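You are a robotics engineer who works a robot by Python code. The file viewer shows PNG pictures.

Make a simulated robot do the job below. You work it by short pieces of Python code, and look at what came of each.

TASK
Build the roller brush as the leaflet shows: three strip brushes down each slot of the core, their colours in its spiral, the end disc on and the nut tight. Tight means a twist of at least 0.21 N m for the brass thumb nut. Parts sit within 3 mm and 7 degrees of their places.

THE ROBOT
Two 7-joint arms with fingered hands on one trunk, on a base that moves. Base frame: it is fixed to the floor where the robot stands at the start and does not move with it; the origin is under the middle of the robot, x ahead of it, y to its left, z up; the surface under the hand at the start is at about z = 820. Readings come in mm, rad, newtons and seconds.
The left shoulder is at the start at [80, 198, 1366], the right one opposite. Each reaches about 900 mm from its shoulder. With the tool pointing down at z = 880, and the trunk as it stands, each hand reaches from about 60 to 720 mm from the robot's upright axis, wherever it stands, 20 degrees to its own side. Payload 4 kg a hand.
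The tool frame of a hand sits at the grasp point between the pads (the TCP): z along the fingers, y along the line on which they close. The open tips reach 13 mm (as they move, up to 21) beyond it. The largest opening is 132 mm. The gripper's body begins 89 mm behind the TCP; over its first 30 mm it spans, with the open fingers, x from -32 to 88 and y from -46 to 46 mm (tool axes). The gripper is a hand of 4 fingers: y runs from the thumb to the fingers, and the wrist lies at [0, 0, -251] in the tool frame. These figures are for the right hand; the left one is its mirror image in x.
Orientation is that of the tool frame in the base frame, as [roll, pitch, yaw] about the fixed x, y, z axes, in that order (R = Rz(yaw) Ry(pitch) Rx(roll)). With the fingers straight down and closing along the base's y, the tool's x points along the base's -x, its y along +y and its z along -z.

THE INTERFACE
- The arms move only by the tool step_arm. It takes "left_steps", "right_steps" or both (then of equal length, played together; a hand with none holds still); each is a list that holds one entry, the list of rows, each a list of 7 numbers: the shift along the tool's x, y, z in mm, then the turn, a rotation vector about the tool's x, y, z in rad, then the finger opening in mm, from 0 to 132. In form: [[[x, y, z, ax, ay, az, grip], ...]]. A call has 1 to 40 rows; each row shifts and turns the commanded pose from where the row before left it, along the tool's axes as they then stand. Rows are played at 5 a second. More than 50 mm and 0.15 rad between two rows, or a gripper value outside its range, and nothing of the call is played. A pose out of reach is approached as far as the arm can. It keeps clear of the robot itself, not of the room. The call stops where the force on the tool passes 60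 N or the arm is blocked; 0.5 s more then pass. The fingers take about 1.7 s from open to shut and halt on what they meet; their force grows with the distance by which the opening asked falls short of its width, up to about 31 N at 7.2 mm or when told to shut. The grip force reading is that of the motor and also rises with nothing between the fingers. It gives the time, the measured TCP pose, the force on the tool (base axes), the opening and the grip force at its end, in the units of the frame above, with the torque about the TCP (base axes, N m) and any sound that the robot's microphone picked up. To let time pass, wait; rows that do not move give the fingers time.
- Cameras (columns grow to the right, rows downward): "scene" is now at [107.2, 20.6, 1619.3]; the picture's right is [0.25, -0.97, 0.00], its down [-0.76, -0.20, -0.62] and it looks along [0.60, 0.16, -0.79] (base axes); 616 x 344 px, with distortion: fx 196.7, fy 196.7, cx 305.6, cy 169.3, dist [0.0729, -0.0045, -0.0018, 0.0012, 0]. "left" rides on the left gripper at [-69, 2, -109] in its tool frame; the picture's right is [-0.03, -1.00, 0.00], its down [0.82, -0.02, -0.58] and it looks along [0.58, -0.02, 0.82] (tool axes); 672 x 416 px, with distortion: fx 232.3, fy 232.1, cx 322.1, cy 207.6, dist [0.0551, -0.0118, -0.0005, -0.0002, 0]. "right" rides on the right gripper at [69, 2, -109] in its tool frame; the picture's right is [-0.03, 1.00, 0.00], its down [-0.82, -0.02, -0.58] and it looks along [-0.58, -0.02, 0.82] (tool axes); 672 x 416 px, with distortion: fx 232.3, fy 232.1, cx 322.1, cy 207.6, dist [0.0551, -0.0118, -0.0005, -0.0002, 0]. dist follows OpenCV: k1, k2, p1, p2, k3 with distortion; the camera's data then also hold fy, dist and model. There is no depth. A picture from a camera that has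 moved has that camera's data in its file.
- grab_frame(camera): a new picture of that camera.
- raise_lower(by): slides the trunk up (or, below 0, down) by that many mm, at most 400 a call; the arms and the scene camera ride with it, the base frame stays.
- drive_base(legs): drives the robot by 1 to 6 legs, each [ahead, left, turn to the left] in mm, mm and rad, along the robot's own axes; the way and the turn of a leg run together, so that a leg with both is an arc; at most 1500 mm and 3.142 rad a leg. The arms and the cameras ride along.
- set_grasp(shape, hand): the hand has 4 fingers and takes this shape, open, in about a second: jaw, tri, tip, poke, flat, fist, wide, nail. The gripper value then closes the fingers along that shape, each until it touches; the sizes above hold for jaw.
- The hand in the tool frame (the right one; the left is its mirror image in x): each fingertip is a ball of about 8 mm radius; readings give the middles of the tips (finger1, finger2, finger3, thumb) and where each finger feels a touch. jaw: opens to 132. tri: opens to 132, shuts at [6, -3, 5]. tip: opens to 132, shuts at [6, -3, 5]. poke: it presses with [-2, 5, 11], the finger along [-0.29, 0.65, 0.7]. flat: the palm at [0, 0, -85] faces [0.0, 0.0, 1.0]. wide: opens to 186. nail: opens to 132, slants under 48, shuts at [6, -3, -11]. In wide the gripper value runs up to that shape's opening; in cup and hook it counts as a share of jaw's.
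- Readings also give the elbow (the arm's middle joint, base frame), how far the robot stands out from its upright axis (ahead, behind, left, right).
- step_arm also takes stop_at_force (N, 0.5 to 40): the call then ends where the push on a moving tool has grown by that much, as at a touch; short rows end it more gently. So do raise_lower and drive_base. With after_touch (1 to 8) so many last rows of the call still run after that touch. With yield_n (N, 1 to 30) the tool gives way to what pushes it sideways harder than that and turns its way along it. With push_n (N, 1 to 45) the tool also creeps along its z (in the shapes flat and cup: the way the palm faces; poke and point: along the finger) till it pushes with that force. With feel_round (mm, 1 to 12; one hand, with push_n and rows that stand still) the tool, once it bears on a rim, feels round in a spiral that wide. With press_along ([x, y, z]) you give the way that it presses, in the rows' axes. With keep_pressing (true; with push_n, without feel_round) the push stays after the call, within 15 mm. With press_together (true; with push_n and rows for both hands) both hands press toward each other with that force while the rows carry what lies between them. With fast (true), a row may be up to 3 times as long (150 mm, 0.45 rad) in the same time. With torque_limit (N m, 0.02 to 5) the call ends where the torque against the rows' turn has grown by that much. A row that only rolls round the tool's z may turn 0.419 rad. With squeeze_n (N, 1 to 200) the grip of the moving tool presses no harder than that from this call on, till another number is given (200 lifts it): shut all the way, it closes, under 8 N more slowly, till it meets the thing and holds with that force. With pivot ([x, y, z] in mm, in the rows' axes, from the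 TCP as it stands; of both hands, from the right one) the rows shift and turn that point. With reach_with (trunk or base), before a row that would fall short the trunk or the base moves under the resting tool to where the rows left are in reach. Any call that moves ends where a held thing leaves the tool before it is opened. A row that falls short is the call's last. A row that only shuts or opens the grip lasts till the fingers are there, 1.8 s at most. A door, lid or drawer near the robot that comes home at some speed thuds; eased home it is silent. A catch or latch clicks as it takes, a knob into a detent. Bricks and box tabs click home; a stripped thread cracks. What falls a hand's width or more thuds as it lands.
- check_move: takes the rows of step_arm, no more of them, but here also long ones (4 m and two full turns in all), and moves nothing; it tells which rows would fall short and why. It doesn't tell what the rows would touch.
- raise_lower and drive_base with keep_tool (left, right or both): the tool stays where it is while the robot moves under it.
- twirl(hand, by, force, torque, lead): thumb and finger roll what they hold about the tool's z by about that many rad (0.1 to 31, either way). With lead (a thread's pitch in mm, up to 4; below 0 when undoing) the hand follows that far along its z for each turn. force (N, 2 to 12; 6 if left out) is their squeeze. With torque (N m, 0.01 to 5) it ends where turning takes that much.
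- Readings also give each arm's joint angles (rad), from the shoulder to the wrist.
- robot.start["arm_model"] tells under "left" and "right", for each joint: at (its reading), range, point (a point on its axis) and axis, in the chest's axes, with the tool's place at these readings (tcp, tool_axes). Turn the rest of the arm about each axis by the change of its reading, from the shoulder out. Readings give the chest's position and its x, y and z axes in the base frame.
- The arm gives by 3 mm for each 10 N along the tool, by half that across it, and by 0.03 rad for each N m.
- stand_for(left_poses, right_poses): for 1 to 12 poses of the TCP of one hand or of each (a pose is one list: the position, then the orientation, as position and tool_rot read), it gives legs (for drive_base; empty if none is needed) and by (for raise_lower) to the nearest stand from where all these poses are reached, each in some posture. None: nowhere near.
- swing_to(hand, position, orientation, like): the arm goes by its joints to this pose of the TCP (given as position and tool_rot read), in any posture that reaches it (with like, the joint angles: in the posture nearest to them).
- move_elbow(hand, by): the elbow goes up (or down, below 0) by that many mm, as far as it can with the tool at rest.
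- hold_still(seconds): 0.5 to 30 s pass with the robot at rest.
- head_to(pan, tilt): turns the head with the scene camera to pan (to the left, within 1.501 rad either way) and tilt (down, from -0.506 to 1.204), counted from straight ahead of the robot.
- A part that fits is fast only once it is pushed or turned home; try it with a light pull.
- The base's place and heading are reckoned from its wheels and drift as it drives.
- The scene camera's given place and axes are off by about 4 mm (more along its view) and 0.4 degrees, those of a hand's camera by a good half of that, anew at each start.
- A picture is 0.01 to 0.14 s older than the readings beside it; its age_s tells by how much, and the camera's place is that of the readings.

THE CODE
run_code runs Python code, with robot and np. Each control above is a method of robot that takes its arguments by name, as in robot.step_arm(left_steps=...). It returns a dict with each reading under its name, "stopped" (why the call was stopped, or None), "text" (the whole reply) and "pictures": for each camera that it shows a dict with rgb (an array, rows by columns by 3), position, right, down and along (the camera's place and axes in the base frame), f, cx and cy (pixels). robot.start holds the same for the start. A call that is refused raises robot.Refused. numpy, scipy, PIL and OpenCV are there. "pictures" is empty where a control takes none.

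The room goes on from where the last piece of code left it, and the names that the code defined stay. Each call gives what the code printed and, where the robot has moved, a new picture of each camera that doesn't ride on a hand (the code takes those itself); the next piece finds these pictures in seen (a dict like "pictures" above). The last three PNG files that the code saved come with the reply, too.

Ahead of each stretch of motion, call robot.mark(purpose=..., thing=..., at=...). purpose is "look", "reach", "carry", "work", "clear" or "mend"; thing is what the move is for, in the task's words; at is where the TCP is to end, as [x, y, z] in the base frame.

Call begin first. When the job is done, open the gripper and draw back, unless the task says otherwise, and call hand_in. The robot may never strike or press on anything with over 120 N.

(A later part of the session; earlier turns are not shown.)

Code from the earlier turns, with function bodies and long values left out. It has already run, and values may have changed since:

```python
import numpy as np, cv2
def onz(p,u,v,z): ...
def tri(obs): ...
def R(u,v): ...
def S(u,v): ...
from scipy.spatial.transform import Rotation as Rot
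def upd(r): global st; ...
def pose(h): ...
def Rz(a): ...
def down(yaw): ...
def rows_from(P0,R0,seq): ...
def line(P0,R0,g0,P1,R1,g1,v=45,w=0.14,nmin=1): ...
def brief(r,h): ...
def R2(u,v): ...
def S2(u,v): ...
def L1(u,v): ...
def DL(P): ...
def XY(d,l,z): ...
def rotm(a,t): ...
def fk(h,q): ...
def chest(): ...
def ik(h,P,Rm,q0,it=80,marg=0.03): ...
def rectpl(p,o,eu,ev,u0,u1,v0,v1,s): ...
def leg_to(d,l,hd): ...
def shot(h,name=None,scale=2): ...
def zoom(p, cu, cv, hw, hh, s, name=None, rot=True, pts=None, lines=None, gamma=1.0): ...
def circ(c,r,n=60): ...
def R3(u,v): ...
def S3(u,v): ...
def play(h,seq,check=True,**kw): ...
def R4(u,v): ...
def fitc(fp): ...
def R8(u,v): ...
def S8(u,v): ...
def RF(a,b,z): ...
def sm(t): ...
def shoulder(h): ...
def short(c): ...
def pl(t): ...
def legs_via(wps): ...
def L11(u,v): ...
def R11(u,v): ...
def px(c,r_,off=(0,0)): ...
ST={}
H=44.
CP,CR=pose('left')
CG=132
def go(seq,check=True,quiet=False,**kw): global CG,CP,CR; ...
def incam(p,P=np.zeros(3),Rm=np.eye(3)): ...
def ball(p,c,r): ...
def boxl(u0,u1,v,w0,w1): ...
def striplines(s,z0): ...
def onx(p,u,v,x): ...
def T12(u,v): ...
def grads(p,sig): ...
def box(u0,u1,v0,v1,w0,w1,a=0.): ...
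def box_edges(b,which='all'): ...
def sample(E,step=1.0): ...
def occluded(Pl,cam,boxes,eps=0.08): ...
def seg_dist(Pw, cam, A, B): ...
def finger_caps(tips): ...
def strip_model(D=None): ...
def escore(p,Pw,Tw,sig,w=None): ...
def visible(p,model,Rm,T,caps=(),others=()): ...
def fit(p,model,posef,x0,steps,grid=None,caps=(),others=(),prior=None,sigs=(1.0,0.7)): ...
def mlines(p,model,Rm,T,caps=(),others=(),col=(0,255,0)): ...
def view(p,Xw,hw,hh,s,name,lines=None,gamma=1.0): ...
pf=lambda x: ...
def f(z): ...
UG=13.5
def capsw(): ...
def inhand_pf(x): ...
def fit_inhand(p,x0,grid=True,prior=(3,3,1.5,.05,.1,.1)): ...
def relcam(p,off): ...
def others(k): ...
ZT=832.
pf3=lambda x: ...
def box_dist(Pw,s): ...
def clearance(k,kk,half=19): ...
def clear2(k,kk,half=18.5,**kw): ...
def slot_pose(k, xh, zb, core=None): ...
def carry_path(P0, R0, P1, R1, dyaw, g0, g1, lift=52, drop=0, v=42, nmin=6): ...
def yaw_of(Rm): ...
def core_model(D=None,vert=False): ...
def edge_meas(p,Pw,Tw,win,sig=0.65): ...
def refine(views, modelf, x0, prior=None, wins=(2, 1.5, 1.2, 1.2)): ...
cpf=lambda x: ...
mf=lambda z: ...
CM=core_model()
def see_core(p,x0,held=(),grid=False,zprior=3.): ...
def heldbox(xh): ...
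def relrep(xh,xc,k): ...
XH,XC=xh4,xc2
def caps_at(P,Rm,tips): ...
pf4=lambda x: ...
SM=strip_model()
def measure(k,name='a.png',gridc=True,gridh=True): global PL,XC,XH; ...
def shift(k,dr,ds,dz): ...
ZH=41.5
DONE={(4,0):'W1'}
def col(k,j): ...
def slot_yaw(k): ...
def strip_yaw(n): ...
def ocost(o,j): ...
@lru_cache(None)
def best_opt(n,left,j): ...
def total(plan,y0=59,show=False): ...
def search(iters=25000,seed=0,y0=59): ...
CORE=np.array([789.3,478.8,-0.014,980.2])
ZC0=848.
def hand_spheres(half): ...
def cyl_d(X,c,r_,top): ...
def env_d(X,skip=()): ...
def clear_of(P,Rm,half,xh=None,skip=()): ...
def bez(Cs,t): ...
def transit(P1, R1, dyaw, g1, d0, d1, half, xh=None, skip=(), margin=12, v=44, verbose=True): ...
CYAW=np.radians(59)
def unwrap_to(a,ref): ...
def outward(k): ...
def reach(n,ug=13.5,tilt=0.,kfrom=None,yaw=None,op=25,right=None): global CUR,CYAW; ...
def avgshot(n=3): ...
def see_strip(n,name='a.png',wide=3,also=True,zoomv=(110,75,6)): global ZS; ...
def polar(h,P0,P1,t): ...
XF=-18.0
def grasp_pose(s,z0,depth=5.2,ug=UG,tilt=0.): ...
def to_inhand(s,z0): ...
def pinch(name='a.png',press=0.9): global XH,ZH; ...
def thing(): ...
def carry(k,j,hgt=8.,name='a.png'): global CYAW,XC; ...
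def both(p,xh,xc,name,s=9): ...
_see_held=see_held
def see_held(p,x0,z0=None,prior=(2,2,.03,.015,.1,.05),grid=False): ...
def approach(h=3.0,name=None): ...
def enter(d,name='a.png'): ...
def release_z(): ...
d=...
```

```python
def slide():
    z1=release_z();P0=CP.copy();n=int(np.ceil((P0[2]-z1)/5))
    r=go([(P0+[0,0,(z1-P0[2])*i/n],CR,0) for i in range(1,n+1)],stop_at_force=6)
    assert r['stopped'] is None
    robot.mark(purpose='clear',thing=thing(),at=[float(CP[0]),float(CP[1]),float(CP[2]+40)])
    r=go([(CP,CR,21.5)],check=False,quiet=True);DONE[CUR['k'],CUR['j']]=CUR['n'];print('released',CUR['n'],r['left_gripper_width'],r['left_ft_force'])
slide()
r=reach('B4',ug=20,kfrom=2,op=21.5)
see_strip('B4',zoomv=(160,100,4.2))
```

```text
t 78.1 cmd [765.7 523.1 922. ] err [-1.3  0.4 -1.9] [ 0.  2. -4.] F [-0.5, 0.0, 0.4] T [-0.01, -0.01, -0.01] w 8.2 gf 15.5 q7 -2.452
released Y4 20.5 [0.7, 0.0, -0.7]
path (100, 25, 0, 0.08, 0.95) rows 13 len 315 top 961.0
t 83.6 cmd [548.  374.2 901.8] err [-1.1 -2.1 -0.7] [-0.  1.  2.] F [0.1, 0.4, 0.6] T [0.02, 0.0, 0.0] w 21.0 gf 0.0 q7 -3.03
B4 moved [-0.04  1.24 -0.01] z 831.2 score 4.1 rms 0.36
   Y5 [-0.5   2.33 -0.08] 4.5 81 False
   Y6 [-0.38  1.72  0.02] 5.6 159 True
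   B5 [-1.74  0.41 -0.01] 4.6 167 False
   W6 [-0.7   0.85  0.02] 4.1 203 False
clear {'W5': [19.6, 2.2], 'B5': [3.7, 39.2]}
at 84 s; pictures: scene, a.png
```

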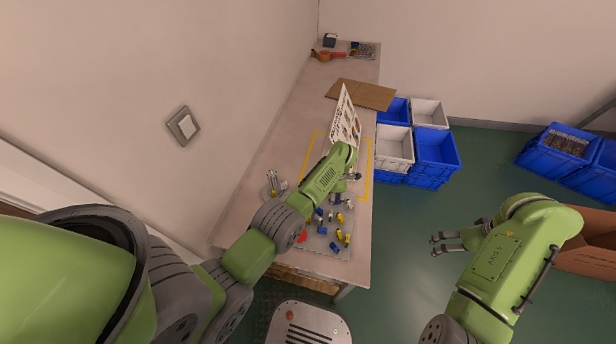

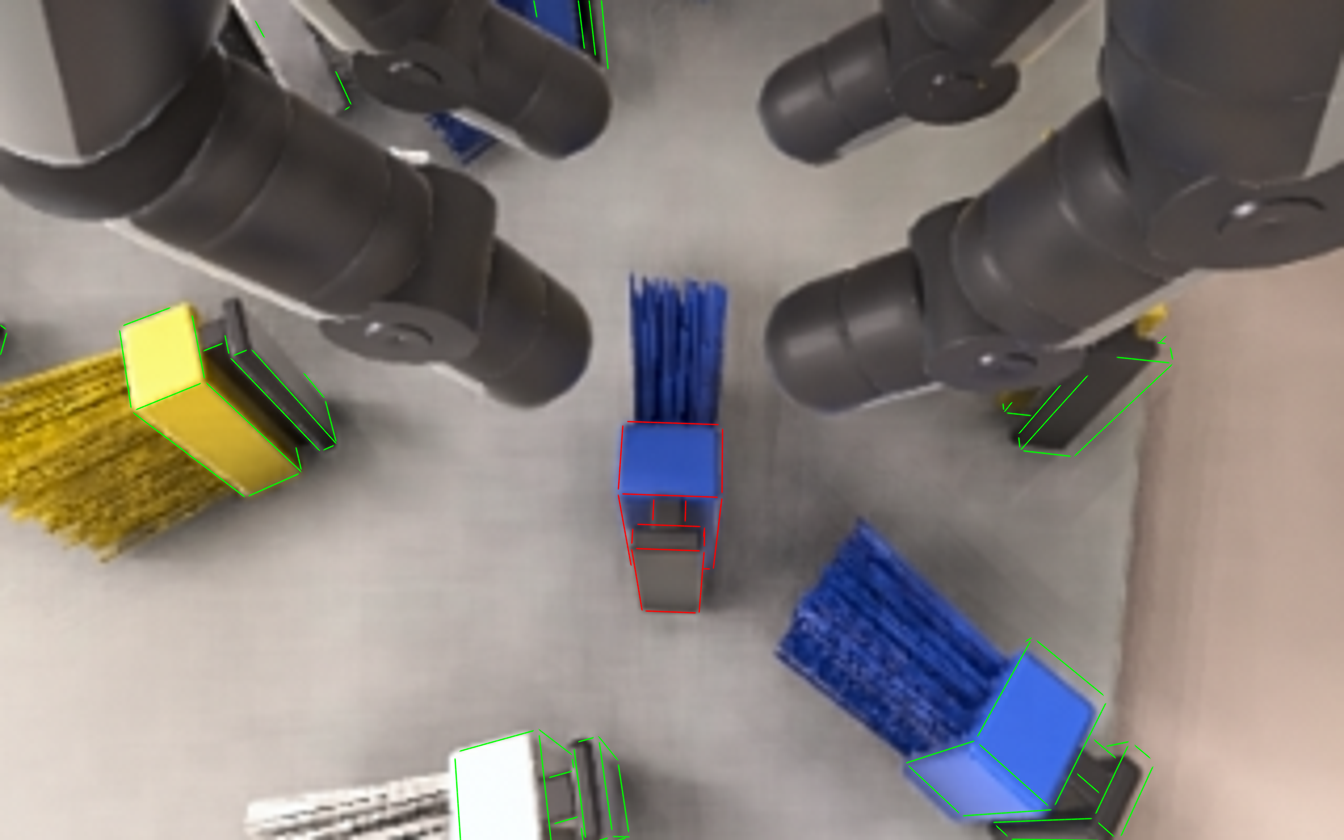

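```python
import inspect
def see_strip(n,name='a.png',wide=3,also=True,zoomv=(160,100,3.6)):
    global ZS
    p=avgshot();pw=incam(p,CP,CR);caps=capsw();g=np.arange(-wide,wide+.1,1)
    x,sc=fit(pw,SM,pf3,ST[n],[.5,.5,.02],grid=[g,g,[-.08,0,.08] if wide>2 else [0]],others=others(n),sigs=(0.9,))
    x,sd,e=refine([(pw,pf4,(),others(n))],lambda z:SM,[*x,ZT],prior=np.array([3,3,.1,.3]),wins=(1.2,1.2))
    print(n,'moved',(x[:3]-ST[n]).round(2),'z',x[3].round(1),'score',round(sc,1),'rms',round(e,2));ST[n]=x[:3];ZS=x[3]
    L=[]
    for m in ST:
        if m!=n and also and np.linalg.norm(ST[m][:2]-ST[n][:2])<125:
            vis=visible(pw,SM,*pf3(ST[m]),caps,others(m))
            if vis.sum()>90:
                g=np.arange(-3,3.1,1);xm,sc=fit(pw,SM,pf3,ST[m],[.5,.5,.02],grid=[g,g,[-.07,0,.07]],caps=caps,others=others(m),sigs=(0.9,))
                ok=sc>4.0 and np.linalg.norm(xm[:2]-ST[m][:2])<4.5 and abs(xm[2]-ST[m][2])<.15;print('  ',m,(xm-ST[m]).round(2),round(sc,1),vis.sum(),ok)
                if ok: ST[m]=xm
        L+=mlines(pw,SM,*pf3(ST[m]),caps=caps,others=others(m),col=(255,0,0) if m==n else (0,255,0))
    if name: view(pw,[*(ST[n][:2]+20*np.array([np.cos(ST[n][2]),np.sin(ST[n][2])])),865],*zoomv,name,lines=L)
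    print('clear',clr(n,CUR['ug'],CUR['tilt']))
def clr(n,ug,tilt):
    c={m:clear2(n,m,half=18.5,depth=5.2,ug=ug,tilt=tilt) for m in ST if m!=n and np.linalg.norm(ST[m][:2]-ST[n][:2])<110}
    return {m:v for m,v in c.items() if min(v)<8}
def descend(name='a.png'):
    n=CUR['n'];Pg,Rg=grasp_pose(ST[n],ZT,ug=CUR['ug'],tilt=CUR['tilt'])
    if Rot.from_matrix(CR.T@Rg).magnitude()<0.015:
        Pg=Pg+Rg@[XF,0,5]-CR@[XF,0,5];Rg=CR
    r=go([(Pg+[0,0,z_],Rg,CG) for z_ in (19,11,4,0,0)]);print(r.get('left_touch'))
    see_strip(n,name,wide=1,also=False,zoomv=(110,75,4.5))
see_strip('B4',None)
for ug in (17,18,19,20,21): print(ug,clr('B4',ug,0))
CUR['ug']=19
descend()
```

```text
B4 moved [-0.05 -0.06 -0.  ] z 831.5 score 4.0 rms 0.36
   B2 [-0.99  2.68  0.09] 4.6 124 True
   Y6 [-0.    0.01  0.  ] 5.6 158 True
   B5 [-1.75  0.41 -0.01] 4.5 167 True
   W6 [-0.7   0.85  0.02] 4.1 203 True
clear {'W5': [19.5, 2.0], 'B5': [4.2, 39.7]}
17 {'W5': [22.2, 2.3], 'B5': [1.2, 36.8]}
18 {'W5': [21.3, 2.2], 'B5': [2.2, 37.8]}
19 {'W5': [20.4, 2.1], 'B5': [3.2, 38.7]}
20 {'W5': [19.5, 2.0], 'B5': [4.2, 39.7]}
21 {'W5': [18.6, 2.0], 'B5': [5.2, 40.7]}
t 84.8 cmd [547.3 374.5 875.8] err [ 0.4 -0.8 -1.3] [1. 2. 2.] F [0.4, -0.3, 0.3] T [-0.03, -0.01, -0.06] w 21.0 gf 0.2 q7 -2.995
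None
B4 moved [-0.01 -0.82  0.01] z 831.9 score 3.8 rms 0.33
clear {'W5': [21.3, 2.2], 'B5': [2.8, 38.4]}
at 85 s; pictures: scene, a.png
```

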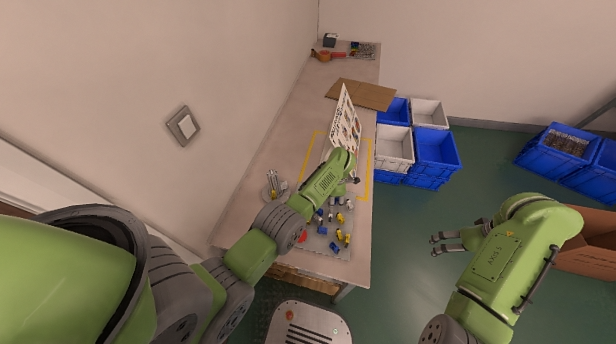

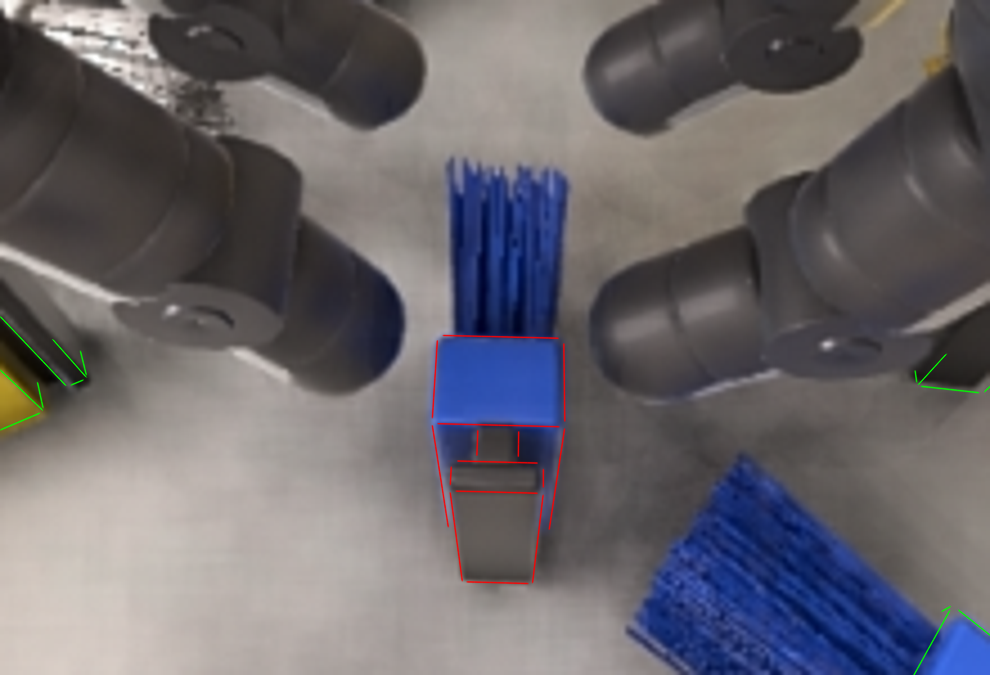

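```python
def pinch(name=None,press=0.9):
    global XH,ZH
    n=CUR['n'];Pg,Rg=grasp_pose(ST[n],ZS,ug=CUR['ug'],tilt=CUR['tilt'])
    d=CR.T@(Pg+Rg@[XF,0,5]-CP-CR@[XF,0,5]);print('pinch offset',d.round(2));assert np.abs(d).max()<3
    pre=[];Pg=CP.copy()
    if abs(d[1])>0.7: Pg=CP+CR@np.array([0,d[1]*0.8,0]);pre=[(Pg,CR,CG)]
    r=go(pre+[(Pg,CR,0),(Pg-[0,0,press],CR,0)],check=False,squeeze_n=16);t=r.get('left_touch');print(t)
    x0=to_inhand(ST[n],ZS);x0[2]-=0.3;ZH=x0[2];p=avgshot()
    XH,sd,e,pt=see_held(p,x0,grid=True);print('expected',x0.round(3).tolist(),'held',XH.round(3).tolist(),round(e,2))
    if name: view(pt,XH[:3]+[6,0,-28],50,40,8,name,lines=mlines(pt,SM,*inhand_pf(XH),col=(255,0,0)))
    CUR['s']=ST.pop(n)
    assert t and t[0] and t[3] and 12<t[0][1]-t[3][1]<17 and np.abs(XH[3:]-x0[3:]).max()<0.09
def top_of(xh): Rs,Ts=inhand_pf(xh);return Ts+Rs@[0,0,H]
def insert(k,j):
    d,rv=carry(k,j,name='b.png');assert np.abs(d[:2]).max()<5 and 4<d[2]<13
    d,rv=approach()
    if max(abs(d[0]),abs(d[1]))>0.7: d,rv=approach(2.2)
    assert max(abs(d[0]),abs(d[1]))<0.8 and d[2]>0.5
    t0=top_of(XH);r,d2,dx=enter(d);dt=top_of(XH)-t0;print('top moved in hand',dt.round(2))
    return r['stopped'] is None and np.abs(dt).max()<0.45 and abs(r['left_ft_force'][2])<2
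pinch()
OK=insert(3,0);print(OK)
```

```text
pinch offset [-0.55  0.43  0.09]
t 86.1 cmd [547.3 374.5 874.9] err [-0.6 -1.6 -1.1] [-0.  1.  2.] F [-0.4, 0.4, 0.7] T [0.0, 0.01, -0.02] w 6.1 gf 15.8 q7 -2.991
[[-17.6, 7.6, 5.5], None, None, [-17.9, -6.1, 4.7]]
expected [-37.553, 0.102, 42.687, 0.0, 0.0, -0.002] held [-37.682, 1.294, 42.681, -0.007, 0.007, 0.004] 0.32
path (50, 25, 0, 0.08, 0.95) rows 19 len 258 top 1038.0
t 91.6 cmd [ 734.9  476.1 1031.1] err [-0.1 -0.1 -1.5] [-5.  1. -4.] F [-0.7, -1.1, 0.3] T [0.01, 0.04, 0.0] w 6.5 gf 15.6 q7 -1.463
held [-37.493, 1.17, 42.693, 0.002, 0.008, -0.023] 0.34
core [789.725, 476.836, -0.009, 980.293] 0.26
head bottom vs slot: radial 1.13 side 0.69 height 7.90 | roll 0.009 pitch 0.001 yaw -0.032
t 92.5 cmd [ 736.1  475.2 1026.3] err [-1.   0.2 -2.2] [-1. -2. -4.] F [0.4, 0.1, -0.3] T [0.0, 0.02, 0.02] w 6.6 gf 15.3 q7 -1.459
held [-37.43, 1.139, 42.692, 0.006, 0.006, -0.016] 0.32
core [789.549, 476.251, -0.007, 979.946] 0.28
head bottom vs slot: radial -0.11 side -0.59 height 3.35 | roll 0.004 pitch -0.001 yaw 0.004
!! commanded pose uncertain: stopped in row 7 (left hand): the force on the tool changed by as much as was asked; the commanded pose now lies on the row's line, as far along as the tool got
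t 94.4 cmd [ 736.1  475.2 1026.3] err [ 1.1 -0.4 -4.9] [-1. -2. -4.] F [-0.2, 0.4, 1.4] T [0.01, -0.02, 0.03] w 6.7 gf 15.9 q7 -1.454
["stopped in row 7 (left hand): the force on the tool changed by as much as was asked; the commanded pose now lies on the row's line, as far along as the tool got"]
held [-37.805, 1.142, 42.687, 0.011, 0.019, -0.011] 0.33
core [787.817, 477.094, -0.008, 983.016] 0.27
head bottom vs slot: radial -2.22 side 0.24 height 0.28 | roll 0.009 pitch 0.011 yaw 0.011
top moved in hand [0.17 0.22 0.  ]
False
at 94 s; pictures: scene, b.png, a.png
```

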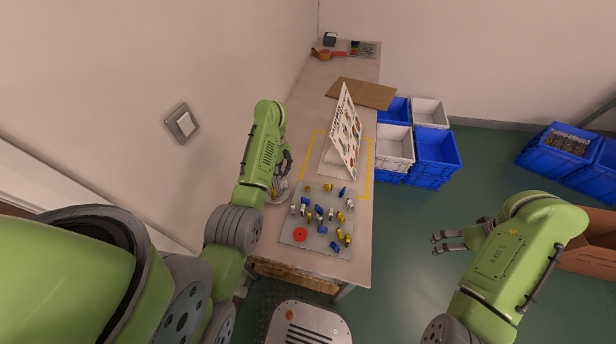

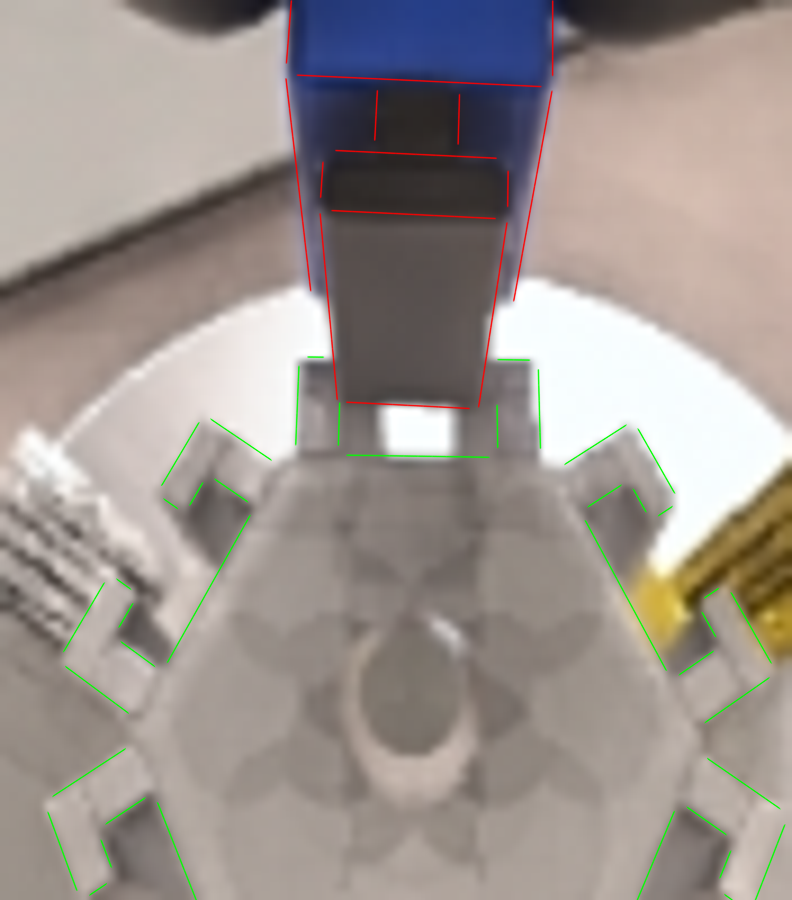

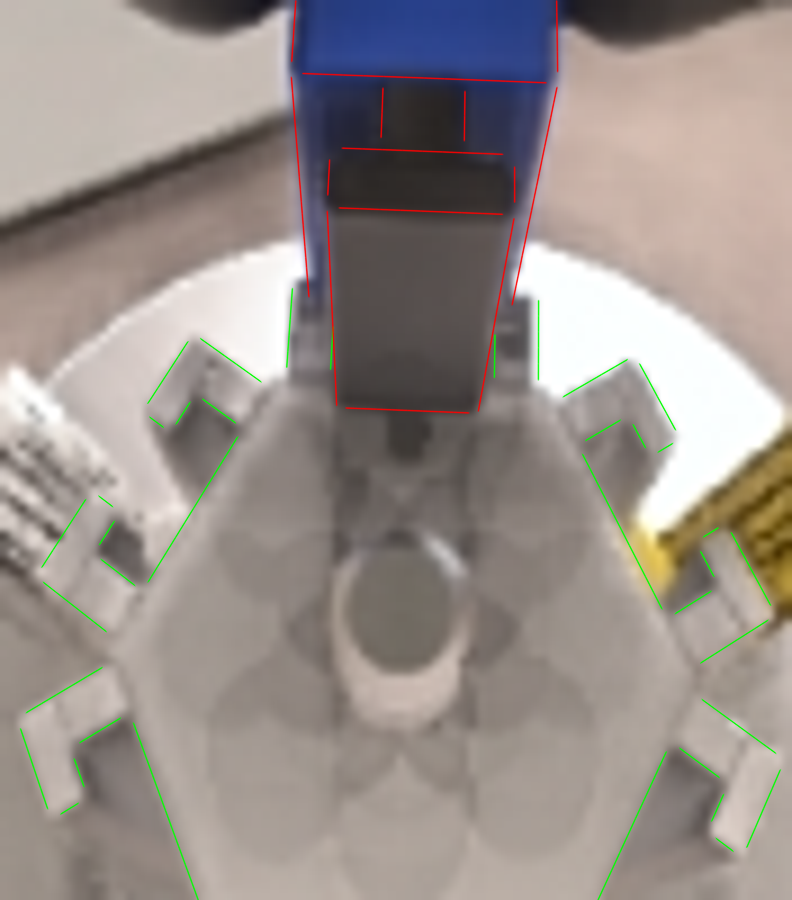

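```python
CP=CP+shift(3,0.11,0.59,-3.0);XC=XC+np.array([*shift(3,0.11,0.59,0)[:2],0,-3.0])
robot.mark(purpose='mend',thing=thing(),at=[*map(float,CP[:2]),922.])
r=go([(CP+[0,0,1.2],CR,0),(CP+shift(3,2.1,-0.2,1.4),CR,0),(CP+shift(3,2.1,-0.2,1.4),CR,0)],check=False)
d,rv=measure(3)
```

```text
t 95.1 cmd [ 733.9  474.9 1024.7] err [ 2.1 -1.  -2.6] [-1. -2. -4.] F [-0.1, 1.2, -0.4] T [0.0, 0.0, 0.03] w 6.7 gf 16.0 q7 -1.454
held [-37.447, 0.974, 42.691, 0.018, 0.007, -0.003] 0.36
core [787.795, 476.993, -0.008, 980.291] 0.25
head bottom vs slot: radial 0.32 side 0.71 height 1.41 | roll 0.016 pitch -0.000 yaw 0.019
at 95 s; pictures: scene, a.png
```

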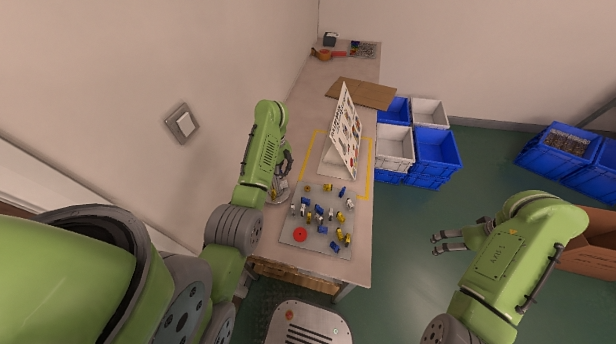

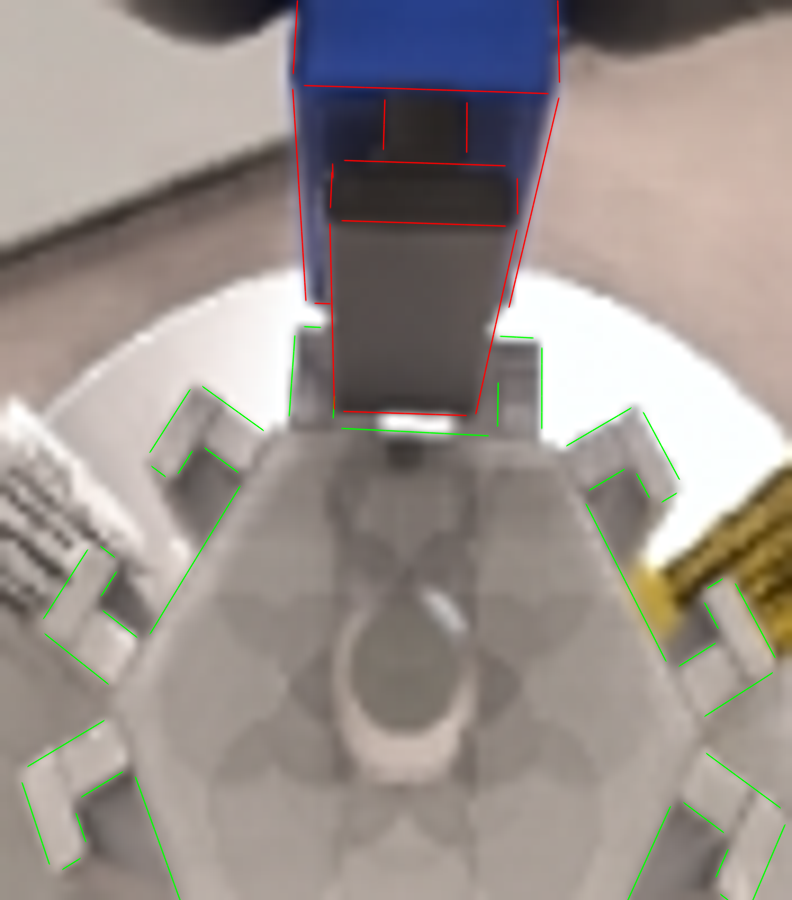

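```python
def trim(d,h=None):
    k=CUR['k'];P=CP+shift(k,-d[0],-d[1],0 if h is None else min(0,h-d[2]))
    go([(P,CR,0),(P,CR,0)],check=False);return measure(k,None)
def enter(d,name='a.png'):
    global CP,XC
    k=CUR['k'];robot.mark(purpose='work',thing=thing(),at=[float(CP[0]),float(CP[1]),float(release_z())])
    P0=CP.copy();h=d[2];zs=list(np.arange(1,h+2,1.0));zs+=[zs[-1]+1.5,zs[-1]+3.5];t0=top_of(XH);zc=XC[3]
    r=go([(P0+[0,0,-z_],CR,0) for z_ in zs],check=False,stop_at_force=2.5)
    d,rv=measure(k,name,gridh=False)
    if r['stopped'] is not None:
        dz=XC[3]-zc;CP=CP-[0,0,dz];XC[3]=zc
    dt=top_of(XH)-t0;print('top moved in hand',dt.round(2))
    return r['stopped'] is None and np.abs(dt).max()<0.45 and abs(r['left_ft_force'][2])<2
d,rv=trim(d)
if abs(d[0])<0.35 and abs(d[1])<0.45: OK=enter(d);print(OK)
```

```text
t 95.6 cmd [ 734.2  475.6 1024.7] err [ 1.8 -1.9 -2.4] [-1. -2. -4.] F [-0.6, 0.3, 0.3] T [-0.02, 0.04, -0.01] w 6.7 gf 15.8 q7 -1.454
held [-37.459, 0.977, 42.691, 0.018, 0.007, -0.003] 0.35
core [788.133, 477.839, -0.007, 979.986] 0.26
head bottom vs slot: radial 0.32 side 0.83 height 1.71 | roll 0.016 pitch -0.000 yaw 0.017
at 96 s; pictures: scene
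```

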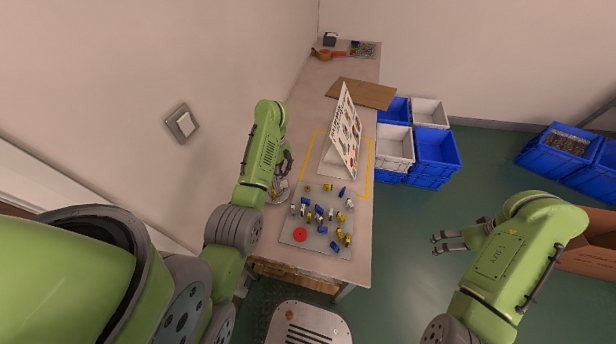

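```python
OK=enter(d);print(OK)
```

```text
t 97.0 cmd [ 734.2  475.6 1018.2] err [ 1.1 -0.3 -2.7] [-1. -2. -4.] F [0.2, 0.2, 0.2] T [-0.01, 0.01, 0.0] w 6.7 gf 16.2 q7 -1.442
held [-37.188, 1.011, 42.686, 0.018, 0.0, -0.002] 0.35
core [788.179, 476.694, -0.008, 980.35] 0.24
head bottom vs slot: radial 0.65 side -0.34 height -5.15 | roll 0.016 pitch -0.007 yaw 0.019
top moved in hand [-0.03  0.03 -0.01]
True
at 97 s; pictures: scene, a.png
```

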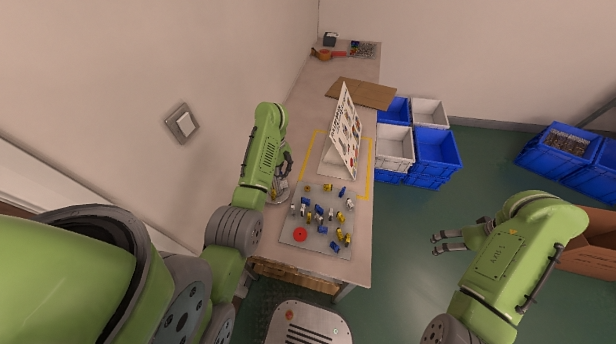

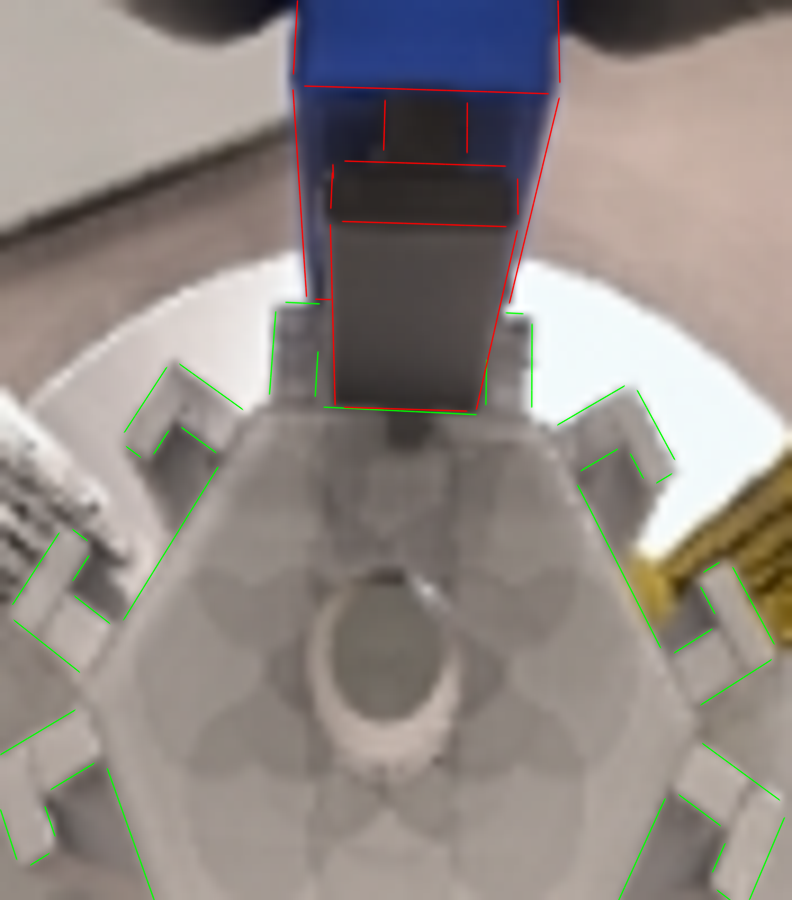

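```python
CP=CP+[1.4,-0.3,0];CORE=np.array([789.8,476.5,-0.010,980.0])
slide()
r=reach('Y6',ug=12,kfrom=3,op=21.5)
see_strip('Y6')
for ug in (10,11,12,13.5,16,20): print(ug,clr('Y6',ug,0))
```

```text
t 101.4 cmd [735.6 475.3 922. ] err [-2.3 -0.2 -1.8] [-4. -1.  2.] F [3.7, 0.7, 2.0] T [0.01, -0.06, -0.06] w 6.6 gf 16.2 q7 -1.237
released B4 23.0 [0.2, -0.2, -0.2]
path (50, 25, 0, 0.08, 0.95) rows 10 len 282 top 942.0
t 106.1 cmd [471.6 428.7 901.8] err [-2.8 -0.4 -1.5] [-2.  2.  5.] F [0.2, 0.6, -1.0] T [0.01, 0.02, 0.01] w 23.1 gf 0.0 q7 -0.977
Y6 moved [ 2.14 -1.38  0.01] z 832.3 score 3.8 rms 0.31
   W4 [ 1.64  1.02 -0.04] 4.9 171 True
   B3 [ 2.68 -0.04 -0.14] 4.5 160 True
   Y2 [ 1.95  0.84 -0.05] 5.8 109 True
   W5 [ 0.79 -0.09  0.02] 5.5 115 True
   W6 [ 1.7  -2.02 -0.04] 5.6 176 True
clear {'Y2': [32.8, 3.2], 'W5': [1.3, 34.3]}
10 {'Y2': [34.6, 4.2], 'W5': [0.1, 32.4]}
11 {'Y2': [33.7, 3.7], 'W5': [0.6, 33.3]}
12 {'Y2': [32.8, 3.2], 'W5': [1.3, 34.3]}
13.5 {'Y2': [31.4, 2.5], 'W5': [2.3, 35.7]}
16 {'Y2': [29.1, 1.8], 'W5': [4.2, 38.2]}
20 {'Y2': [25.4, 1.6], 'W5': [7.7, 42.0]}
at 106 s; pictures: scene, a.png
```

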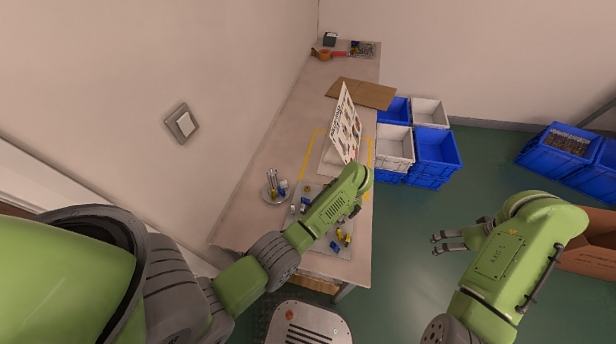

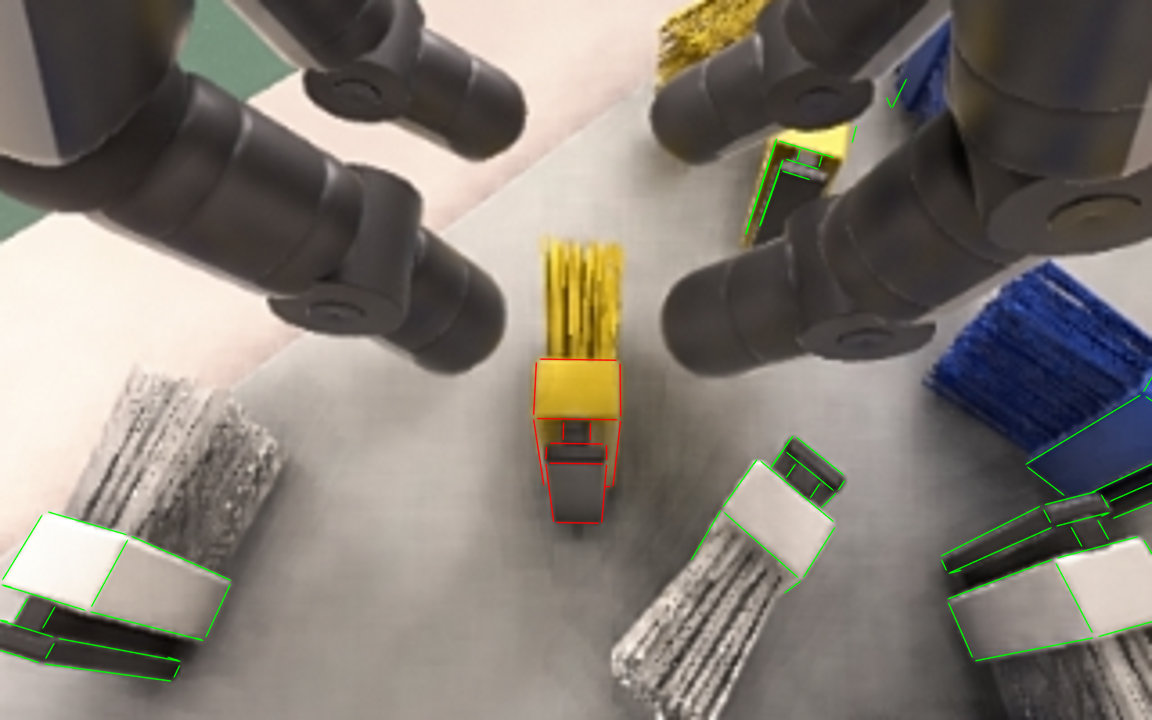

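```python
CP=CP-[1.4,-0.3,0]
for m in ('Y6','W4','B3','Y2','W5','W6'): ST[m][:2]-=[1.4,-0.3]
def approach(h=2.6,name=None):
    k=CUR['k'];P1,R1=slot_pose(k,XH,XC[3]+h,XC)
    if Rot.from_matrix(CR.T@R1).magnitude()<0.012: 
        Rs,Ts=inhand_pf(XH);P1=P1+R1@Ts-CR@Ts;R1=CR
    dz=CP[2]-P1[2];up=np.array([0,0,min(3.6,max(dz*0.5,0))])
    seq=line(CP,CR,0,P1+up,R1,0,v=4,w=.025)+[(P1+up*f_,R1,0) for f_ in (.62,.28,0)]
    go(seq,check=False)
    return measure(k,name)
def enter(d,name='a.png',corr=True):
    global CP,XC
    k=CUR['k'];robot.mark(purpose='work',thing=thing(),at=[float(CP[0]),float(CP[1]),float(release_z())])
    P0=CP+(shift(k,-d[0],-d[1],0) if corr else 0);h=d[2];zs=[0.6]+list(np.arange(1.3,h+2,1.0));zs+=[zs[-1]+1.4,zs[-1]+3.2];t0=top_of(XH);zc=XC[3]
    r=go([(P0+[0,0,-z_],CR,0) for z_ in zs],check=False,stop_at_force=2.5)
    if r['stopped'] is not None: CP=P0.copy()
    d,rv=measure(k,name,gridh=False);CUR['d']=d
    if r['stopped'] is not None:
        dz=XC[3]-zc;CP=CP-[0,0,dz];XC[3]=zc
    dt=top_of(XH)-t0;print('top moved in hand',dt.round(2))
    return r['stopped'] is None and np.abs(dt).max()<0.45 and abs(r['left_ft_force'][2])<2
def insert(k,j):
    d,rv=carry(k,j,hgt=10,name='b.png');assert np.abs(d[:2]).max()<5 and 5<d[2]<15
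    d,rv=approach(3.0)
    if abs(d[0])>0.6 or abs(d[1])>0.7:
        P=CP+shift(k,-d[0],-d[1],0);dz=max(0,d[2]-1.4)
        go([(P-[0,0,dz*f_],CR,0) for f_ in (.4,.8,1)],check=False);d,rv=measure(k,None)
    assert max(abs(d[0]),abs(d[1]))<0.8 and d[2]>0.4
    return enter(d)
CUR['ug']=14.5
descend(None);pinch()
OK=insert(5,0);print(OK)
```

```text
t 107.2 cmd [470.  428.4 875.8] err [-1.  -2.3 -2.4] [-2.  2.  7.] F [0.1, 0.4, 0.5] T [0.0, 0.02, -0.02] w 23.1 gf 0.0 q7 -0.925
None
Y6 moved [-0.59  1.03  0.01] z 832.4 score 4.2 rms 0.39
clear {'Y2': [29.1, 1.8], 'W5': [3.7, 37.9]}
pinch offset [ 0.92  0.61 -0.43]
t 108.5 cmd [470.  428.4 874.9] err [-0.  -4.  -1.8] [-2.  2.  7.] F [0.1, 0.7, 0.3] T [0.0, 0.01, 0.02] w 8.1 gf 13.4 q7 -0.923
[[-17.7, 6.0, 5.4], None, None, [-19.3, -8.3, 5.6]]
expected [-31.583, 0.558, 42.167, 0.0, 0.0, 0.017] held [-32.046, -0.102, 42.176, -0.025, -0.0, -0.038] 0.33
path (50, 60, 60, 0.08, 0.95) rows 21 len 410 top 1068.0
t 114.6 cmd [ 813.7  434.2 1032.2] err [-2.1 -0.  -1.2] [-0. -3. -2.] F [-1.0, 0.7, 0.5] T [0.0, -0.01, 0.01] w 8.0 gf 15.9 q7 0.3
held [-32.701, -0.069, 42.177, -0.028, 0.021, -0.018] 0.35
core [791.008, 477.029, -0.013, 980.461] 0.24
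head bottom vs slot: radial -0.78 side -1.32 height 9.54 | roll -0.003 pitch 0.021 yaw 0.024
t 115.9 cmd [ 814.   434.6 1026.3] err [-1.1  0.  -0.8] [-1. -4. -2.] F [0.9, 0.4, 0.1] T [-0.01, 0.03, -0.02] w 8.0 gf 16.1 q7 0.333
held [-29.734, -0.276, 42.177, -0.021, -0.05, 0.007] 0.31
core [791.036, 475.736, -0.013, 980.074] 0.23
head bottom vs slot: radial 1.82 side 0.86 height 3.46 | roll 0.007 pitch -0.072 yaw 0.024
t 116.8 cmd [ 812.4  435.7 1024.3] err [-2.  -1.1 -1.9] [ 1. -3. -2.] F [0.7, 0.9, -0.8] T [0.0, -0.02, 0.05] w 8.0 gf 15.6 q7 0.34
held [-30.318, -0.21, 42.171, -0.023, -0.037, 0.008] 0.32
core [790.639, 476.792, -0.011, 980.443] 0.23
head bottom vs slot: radial 0.53 side -0.27 height 1.02 | roll 0.005 pitch -0.059 yaw 0.024
!! commanded pose uncertain: stopped in row 4 (left hand): the force on the tool changed by as much as was asked; the commanded pose now lies on the row's line, as far along as the tool got
t 118.2 cmd [ 812.4  435.7 1024.3] err [-1.5 -2.2 -2.2] [-0. -1. -3.] F [-0.9, 0.9, 0.8] T [0.01, -0.01, -0.02] w 8.1 gf 16.0 q7 0.384
["stopped in row 4 (left hand): the force on the tool changed by as much as was asked; the commanded pose now lies on the row's line, as far along as the tool got"]
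held [-30.57, -0.178, 42.168, -0.022, -0.025, 0.003] 0.29
core [790.318, 477.156, -0.012, 981.156] 0.22
head bottom vs slot: radial 0.22 side 0.07 height 0.31 | roll 0.007 pitch -0.046 yaw 0.020
top moved in hand [ 0.3   0.08 -0.02]
False
at 118 s; pictures: scene, b.png, a.png
```

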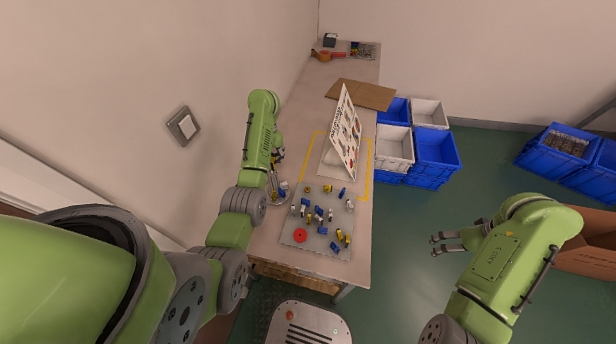

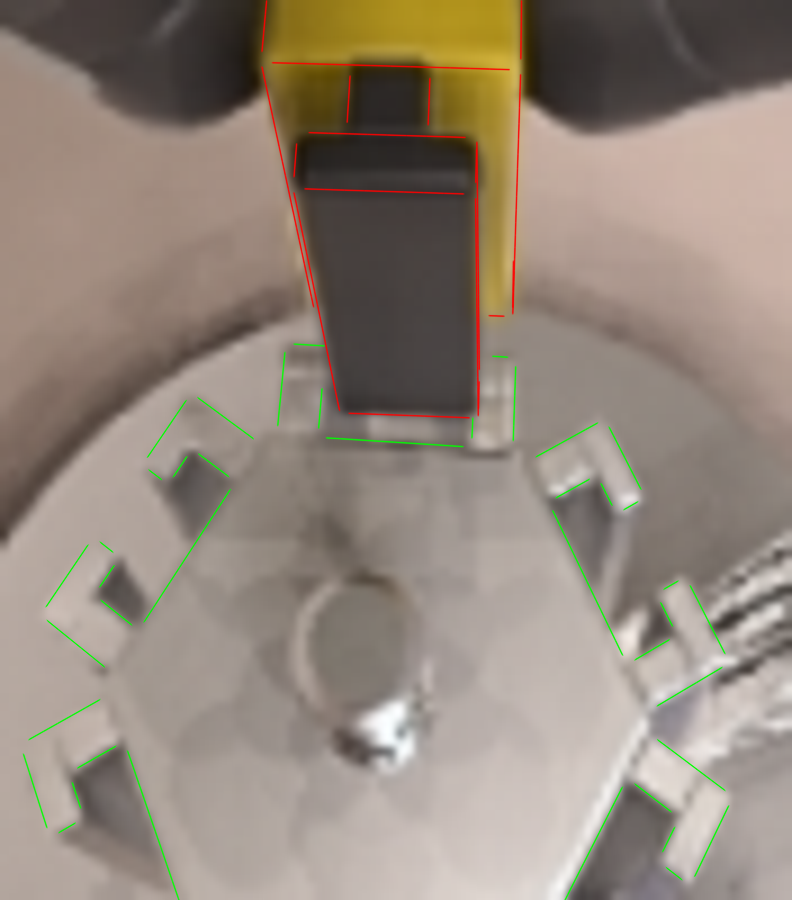

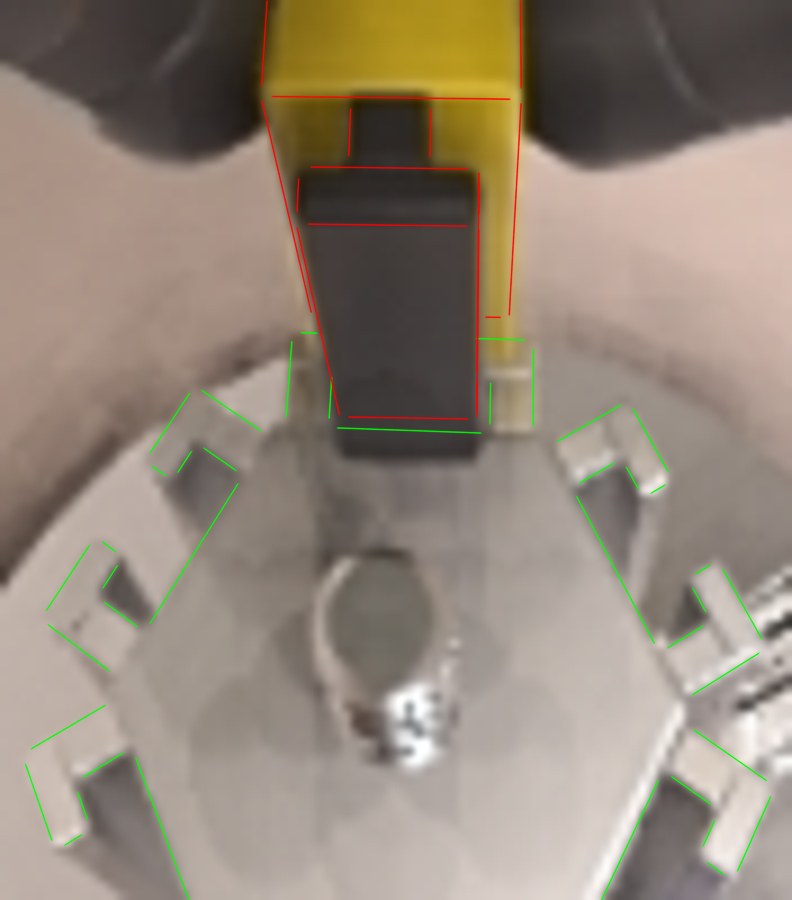

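```python
def measure(k,name='a.png',refit=False):
    global XH,XC,PL
    PL=avgshot(4)
    if refit:
        XH,sd,e,pt=see_held(PL,XH,z0=ZH,grid=True);print('held',XH.round(3).tolist(),round(e,2))
    else:
        # only a check: has the strip's top moved in the pinch?
        x,sd,e,pt=_see_held(PL,XH,None,(1,1,.03,.003,.002,.02),False);dt=top_of(x)-top_of(XH);CUR['dt']=dt;print('top moved',dt.round(2))
    XC,sd,e,pw=see_core(PL,XC,heldbox(XH),grid=True);print('core',XC.round(3).tolist(),round(e,2))
    if name: both(PL,XH,XC,name)
    return relrep(XH,XC,k)
def carry(k,j,hgt=10.,name='a.png'):
    global CYAW,XC
    assert col(k,j)==CUR['n'][0] and (k,j) not in DONE and (j==0 or (k,j-1) in DONE)
    CUR.update(k=k,j=j);P1,R1=slot_pose(k,XH,CORE[3]+hgt);y1=unwrap_to(yaw_of(R1),np.radians(slot_yaw(k)));y0=unwrap_to(yaw_of(CR),CYAW)
    P0=CP.copy();R0=CR.copy();lift=[(P0+[0,0,z_],R0,0) for z_ in (3,11,26,48)]
    globals()['CP']=lift[-1][0]
    try: seq=transit(P1+[0,0,2],R1,y1-y0,0,[0,0,1],[0,0,1],13,xh=XH,margin=9)
    finally: globals()['CP']=P0
    robot.mark(purpose='carry',thing=thing(),at=[float(P1[0]),float(P1[1]),float(P1[2]-hgt)])
    seq=lift+seq+[(P1,R1,0)]
    if len(seq)>40: go(seq[:4],quiet=True);seq=seq[4:]
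    r=go(seq);CYAW=y1;XC=CORE.copy()
    return measure(k,name,refit=True)
def enter(d,name='a.png',corr=True):
    global CP,XC
    k=CUR['k'];robot.mark(purpose='work',thing=thing(),at=[float(CP[0]),float(CP[1]),float(release_z())])
    P0=CP+(shift(k,-d[0],-d[1],0) if corr else 0);h=d[2];zs=[0.6]+list(np.arange(1.3,h+2,1.0));zs+=[zs[-1]+1.4,zs[-1]+3.2];zc=XC[3]
    r=go([(P0+[0,0,-z_],CR,0) for z_ in zs],check=False,stop_at_force=2.5)
    if r['stopped'] is not None: CP=P0.copy()
    d,rv=measure(k,name);CUR['d']=d
    if r['stopped'] is not None:
        dz=XC[3]-zc;CP=CP-[0,0,dz];XC[3]=zc
    return r['stopped'] is None and np.abs(CUR['dt']).max()<0.5 and abs(r['left_ft_force'][2])<2
XH=np.array([-33.2,-0.15,ZH,-0.025,0.032,-0.01])
d,rv=measure(5,'a.png',refit=True)
```

```text
held [-33.339, -0.085, 42.164, -0.023, 0.044, -0.001] 0.36
core [790.317, 477.158, -0.012, 980.452] 0.23
head bottom vs slot: radial -2.54 side -0.06 height 0.24 | roll 0.004 pitch 0.022 yaw 0.016
at 118 s; pictures: a.png
```

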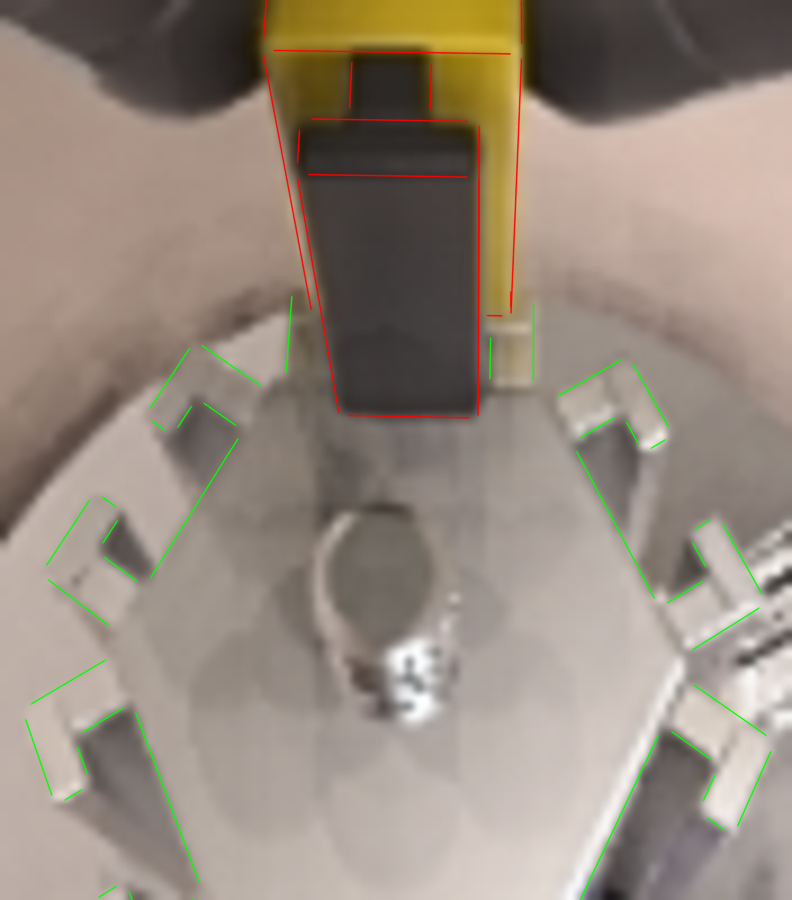

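```python
robot.mark(purpose='mend',thing=thing(),at=[*map(float,CP[:2]),922.])
P=CP+shift(5,2.3,0,0)
go([(CP+[0,0,2],CR,0),(P+[0,0,3.6],CR,0),(P+[0,0,2.6],CR,0),(P+[0,0,1.9],CR,0)],check=False)
d,rv=measure(5,'a.png',refit=True)
```

```text
t 119.2 cmd [ 813.5  434.3 1025.4] err [-1.4 -0.6 -1.7] [ 1. -3. -2.] F [0.4, -0.3, 0.3] T [0.0, 0.01, 0.0] w 8.1 gf 16.0 q7 0.424
held [-32.951, -0.283, 42.177, -0.021, 0.028, -0.014] 0.37
core [790.736, 476.354, -0.012, 981.003] 0.23
head bottom vs slot: radial -0.76 side 0.17 height 1.59 | roll 0.007 pitch 0.007 yaw 0.003
at 119 s; pictures: scene, a.png
```

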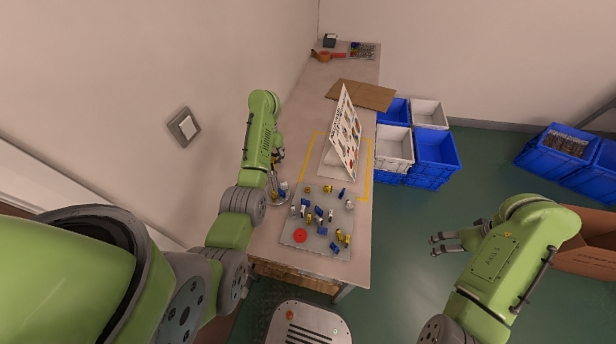

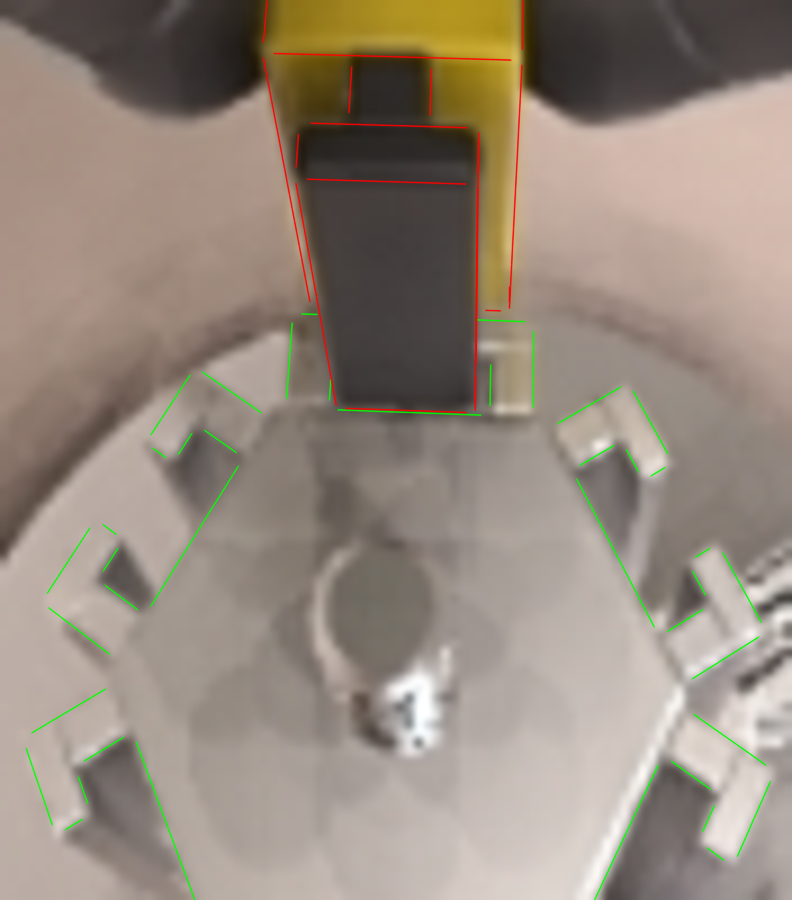

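```python
OK=enter(d);print(OK)
```

```text
t 120.8 cmd [ 813.7  433.6 1018.9] err [-2.1 -0.7 -2.3] [-0. -1. -3.] F [-0.3, -0.2, -1.1] T [0.03, 0.0, 0.02] w 8.1 gf 16.1 q7 0.442
top moved [-0.07 -0.   -0.01]
core [791.106, 476.07, -0.012, 980.593] 0.22
head bottom vs slot: radial -0.43 side -0.18 height -4.50 | roll 0.007 pitch 0.007 yaw 0.004
True
at 121 s; pictures: scene, a.png
```

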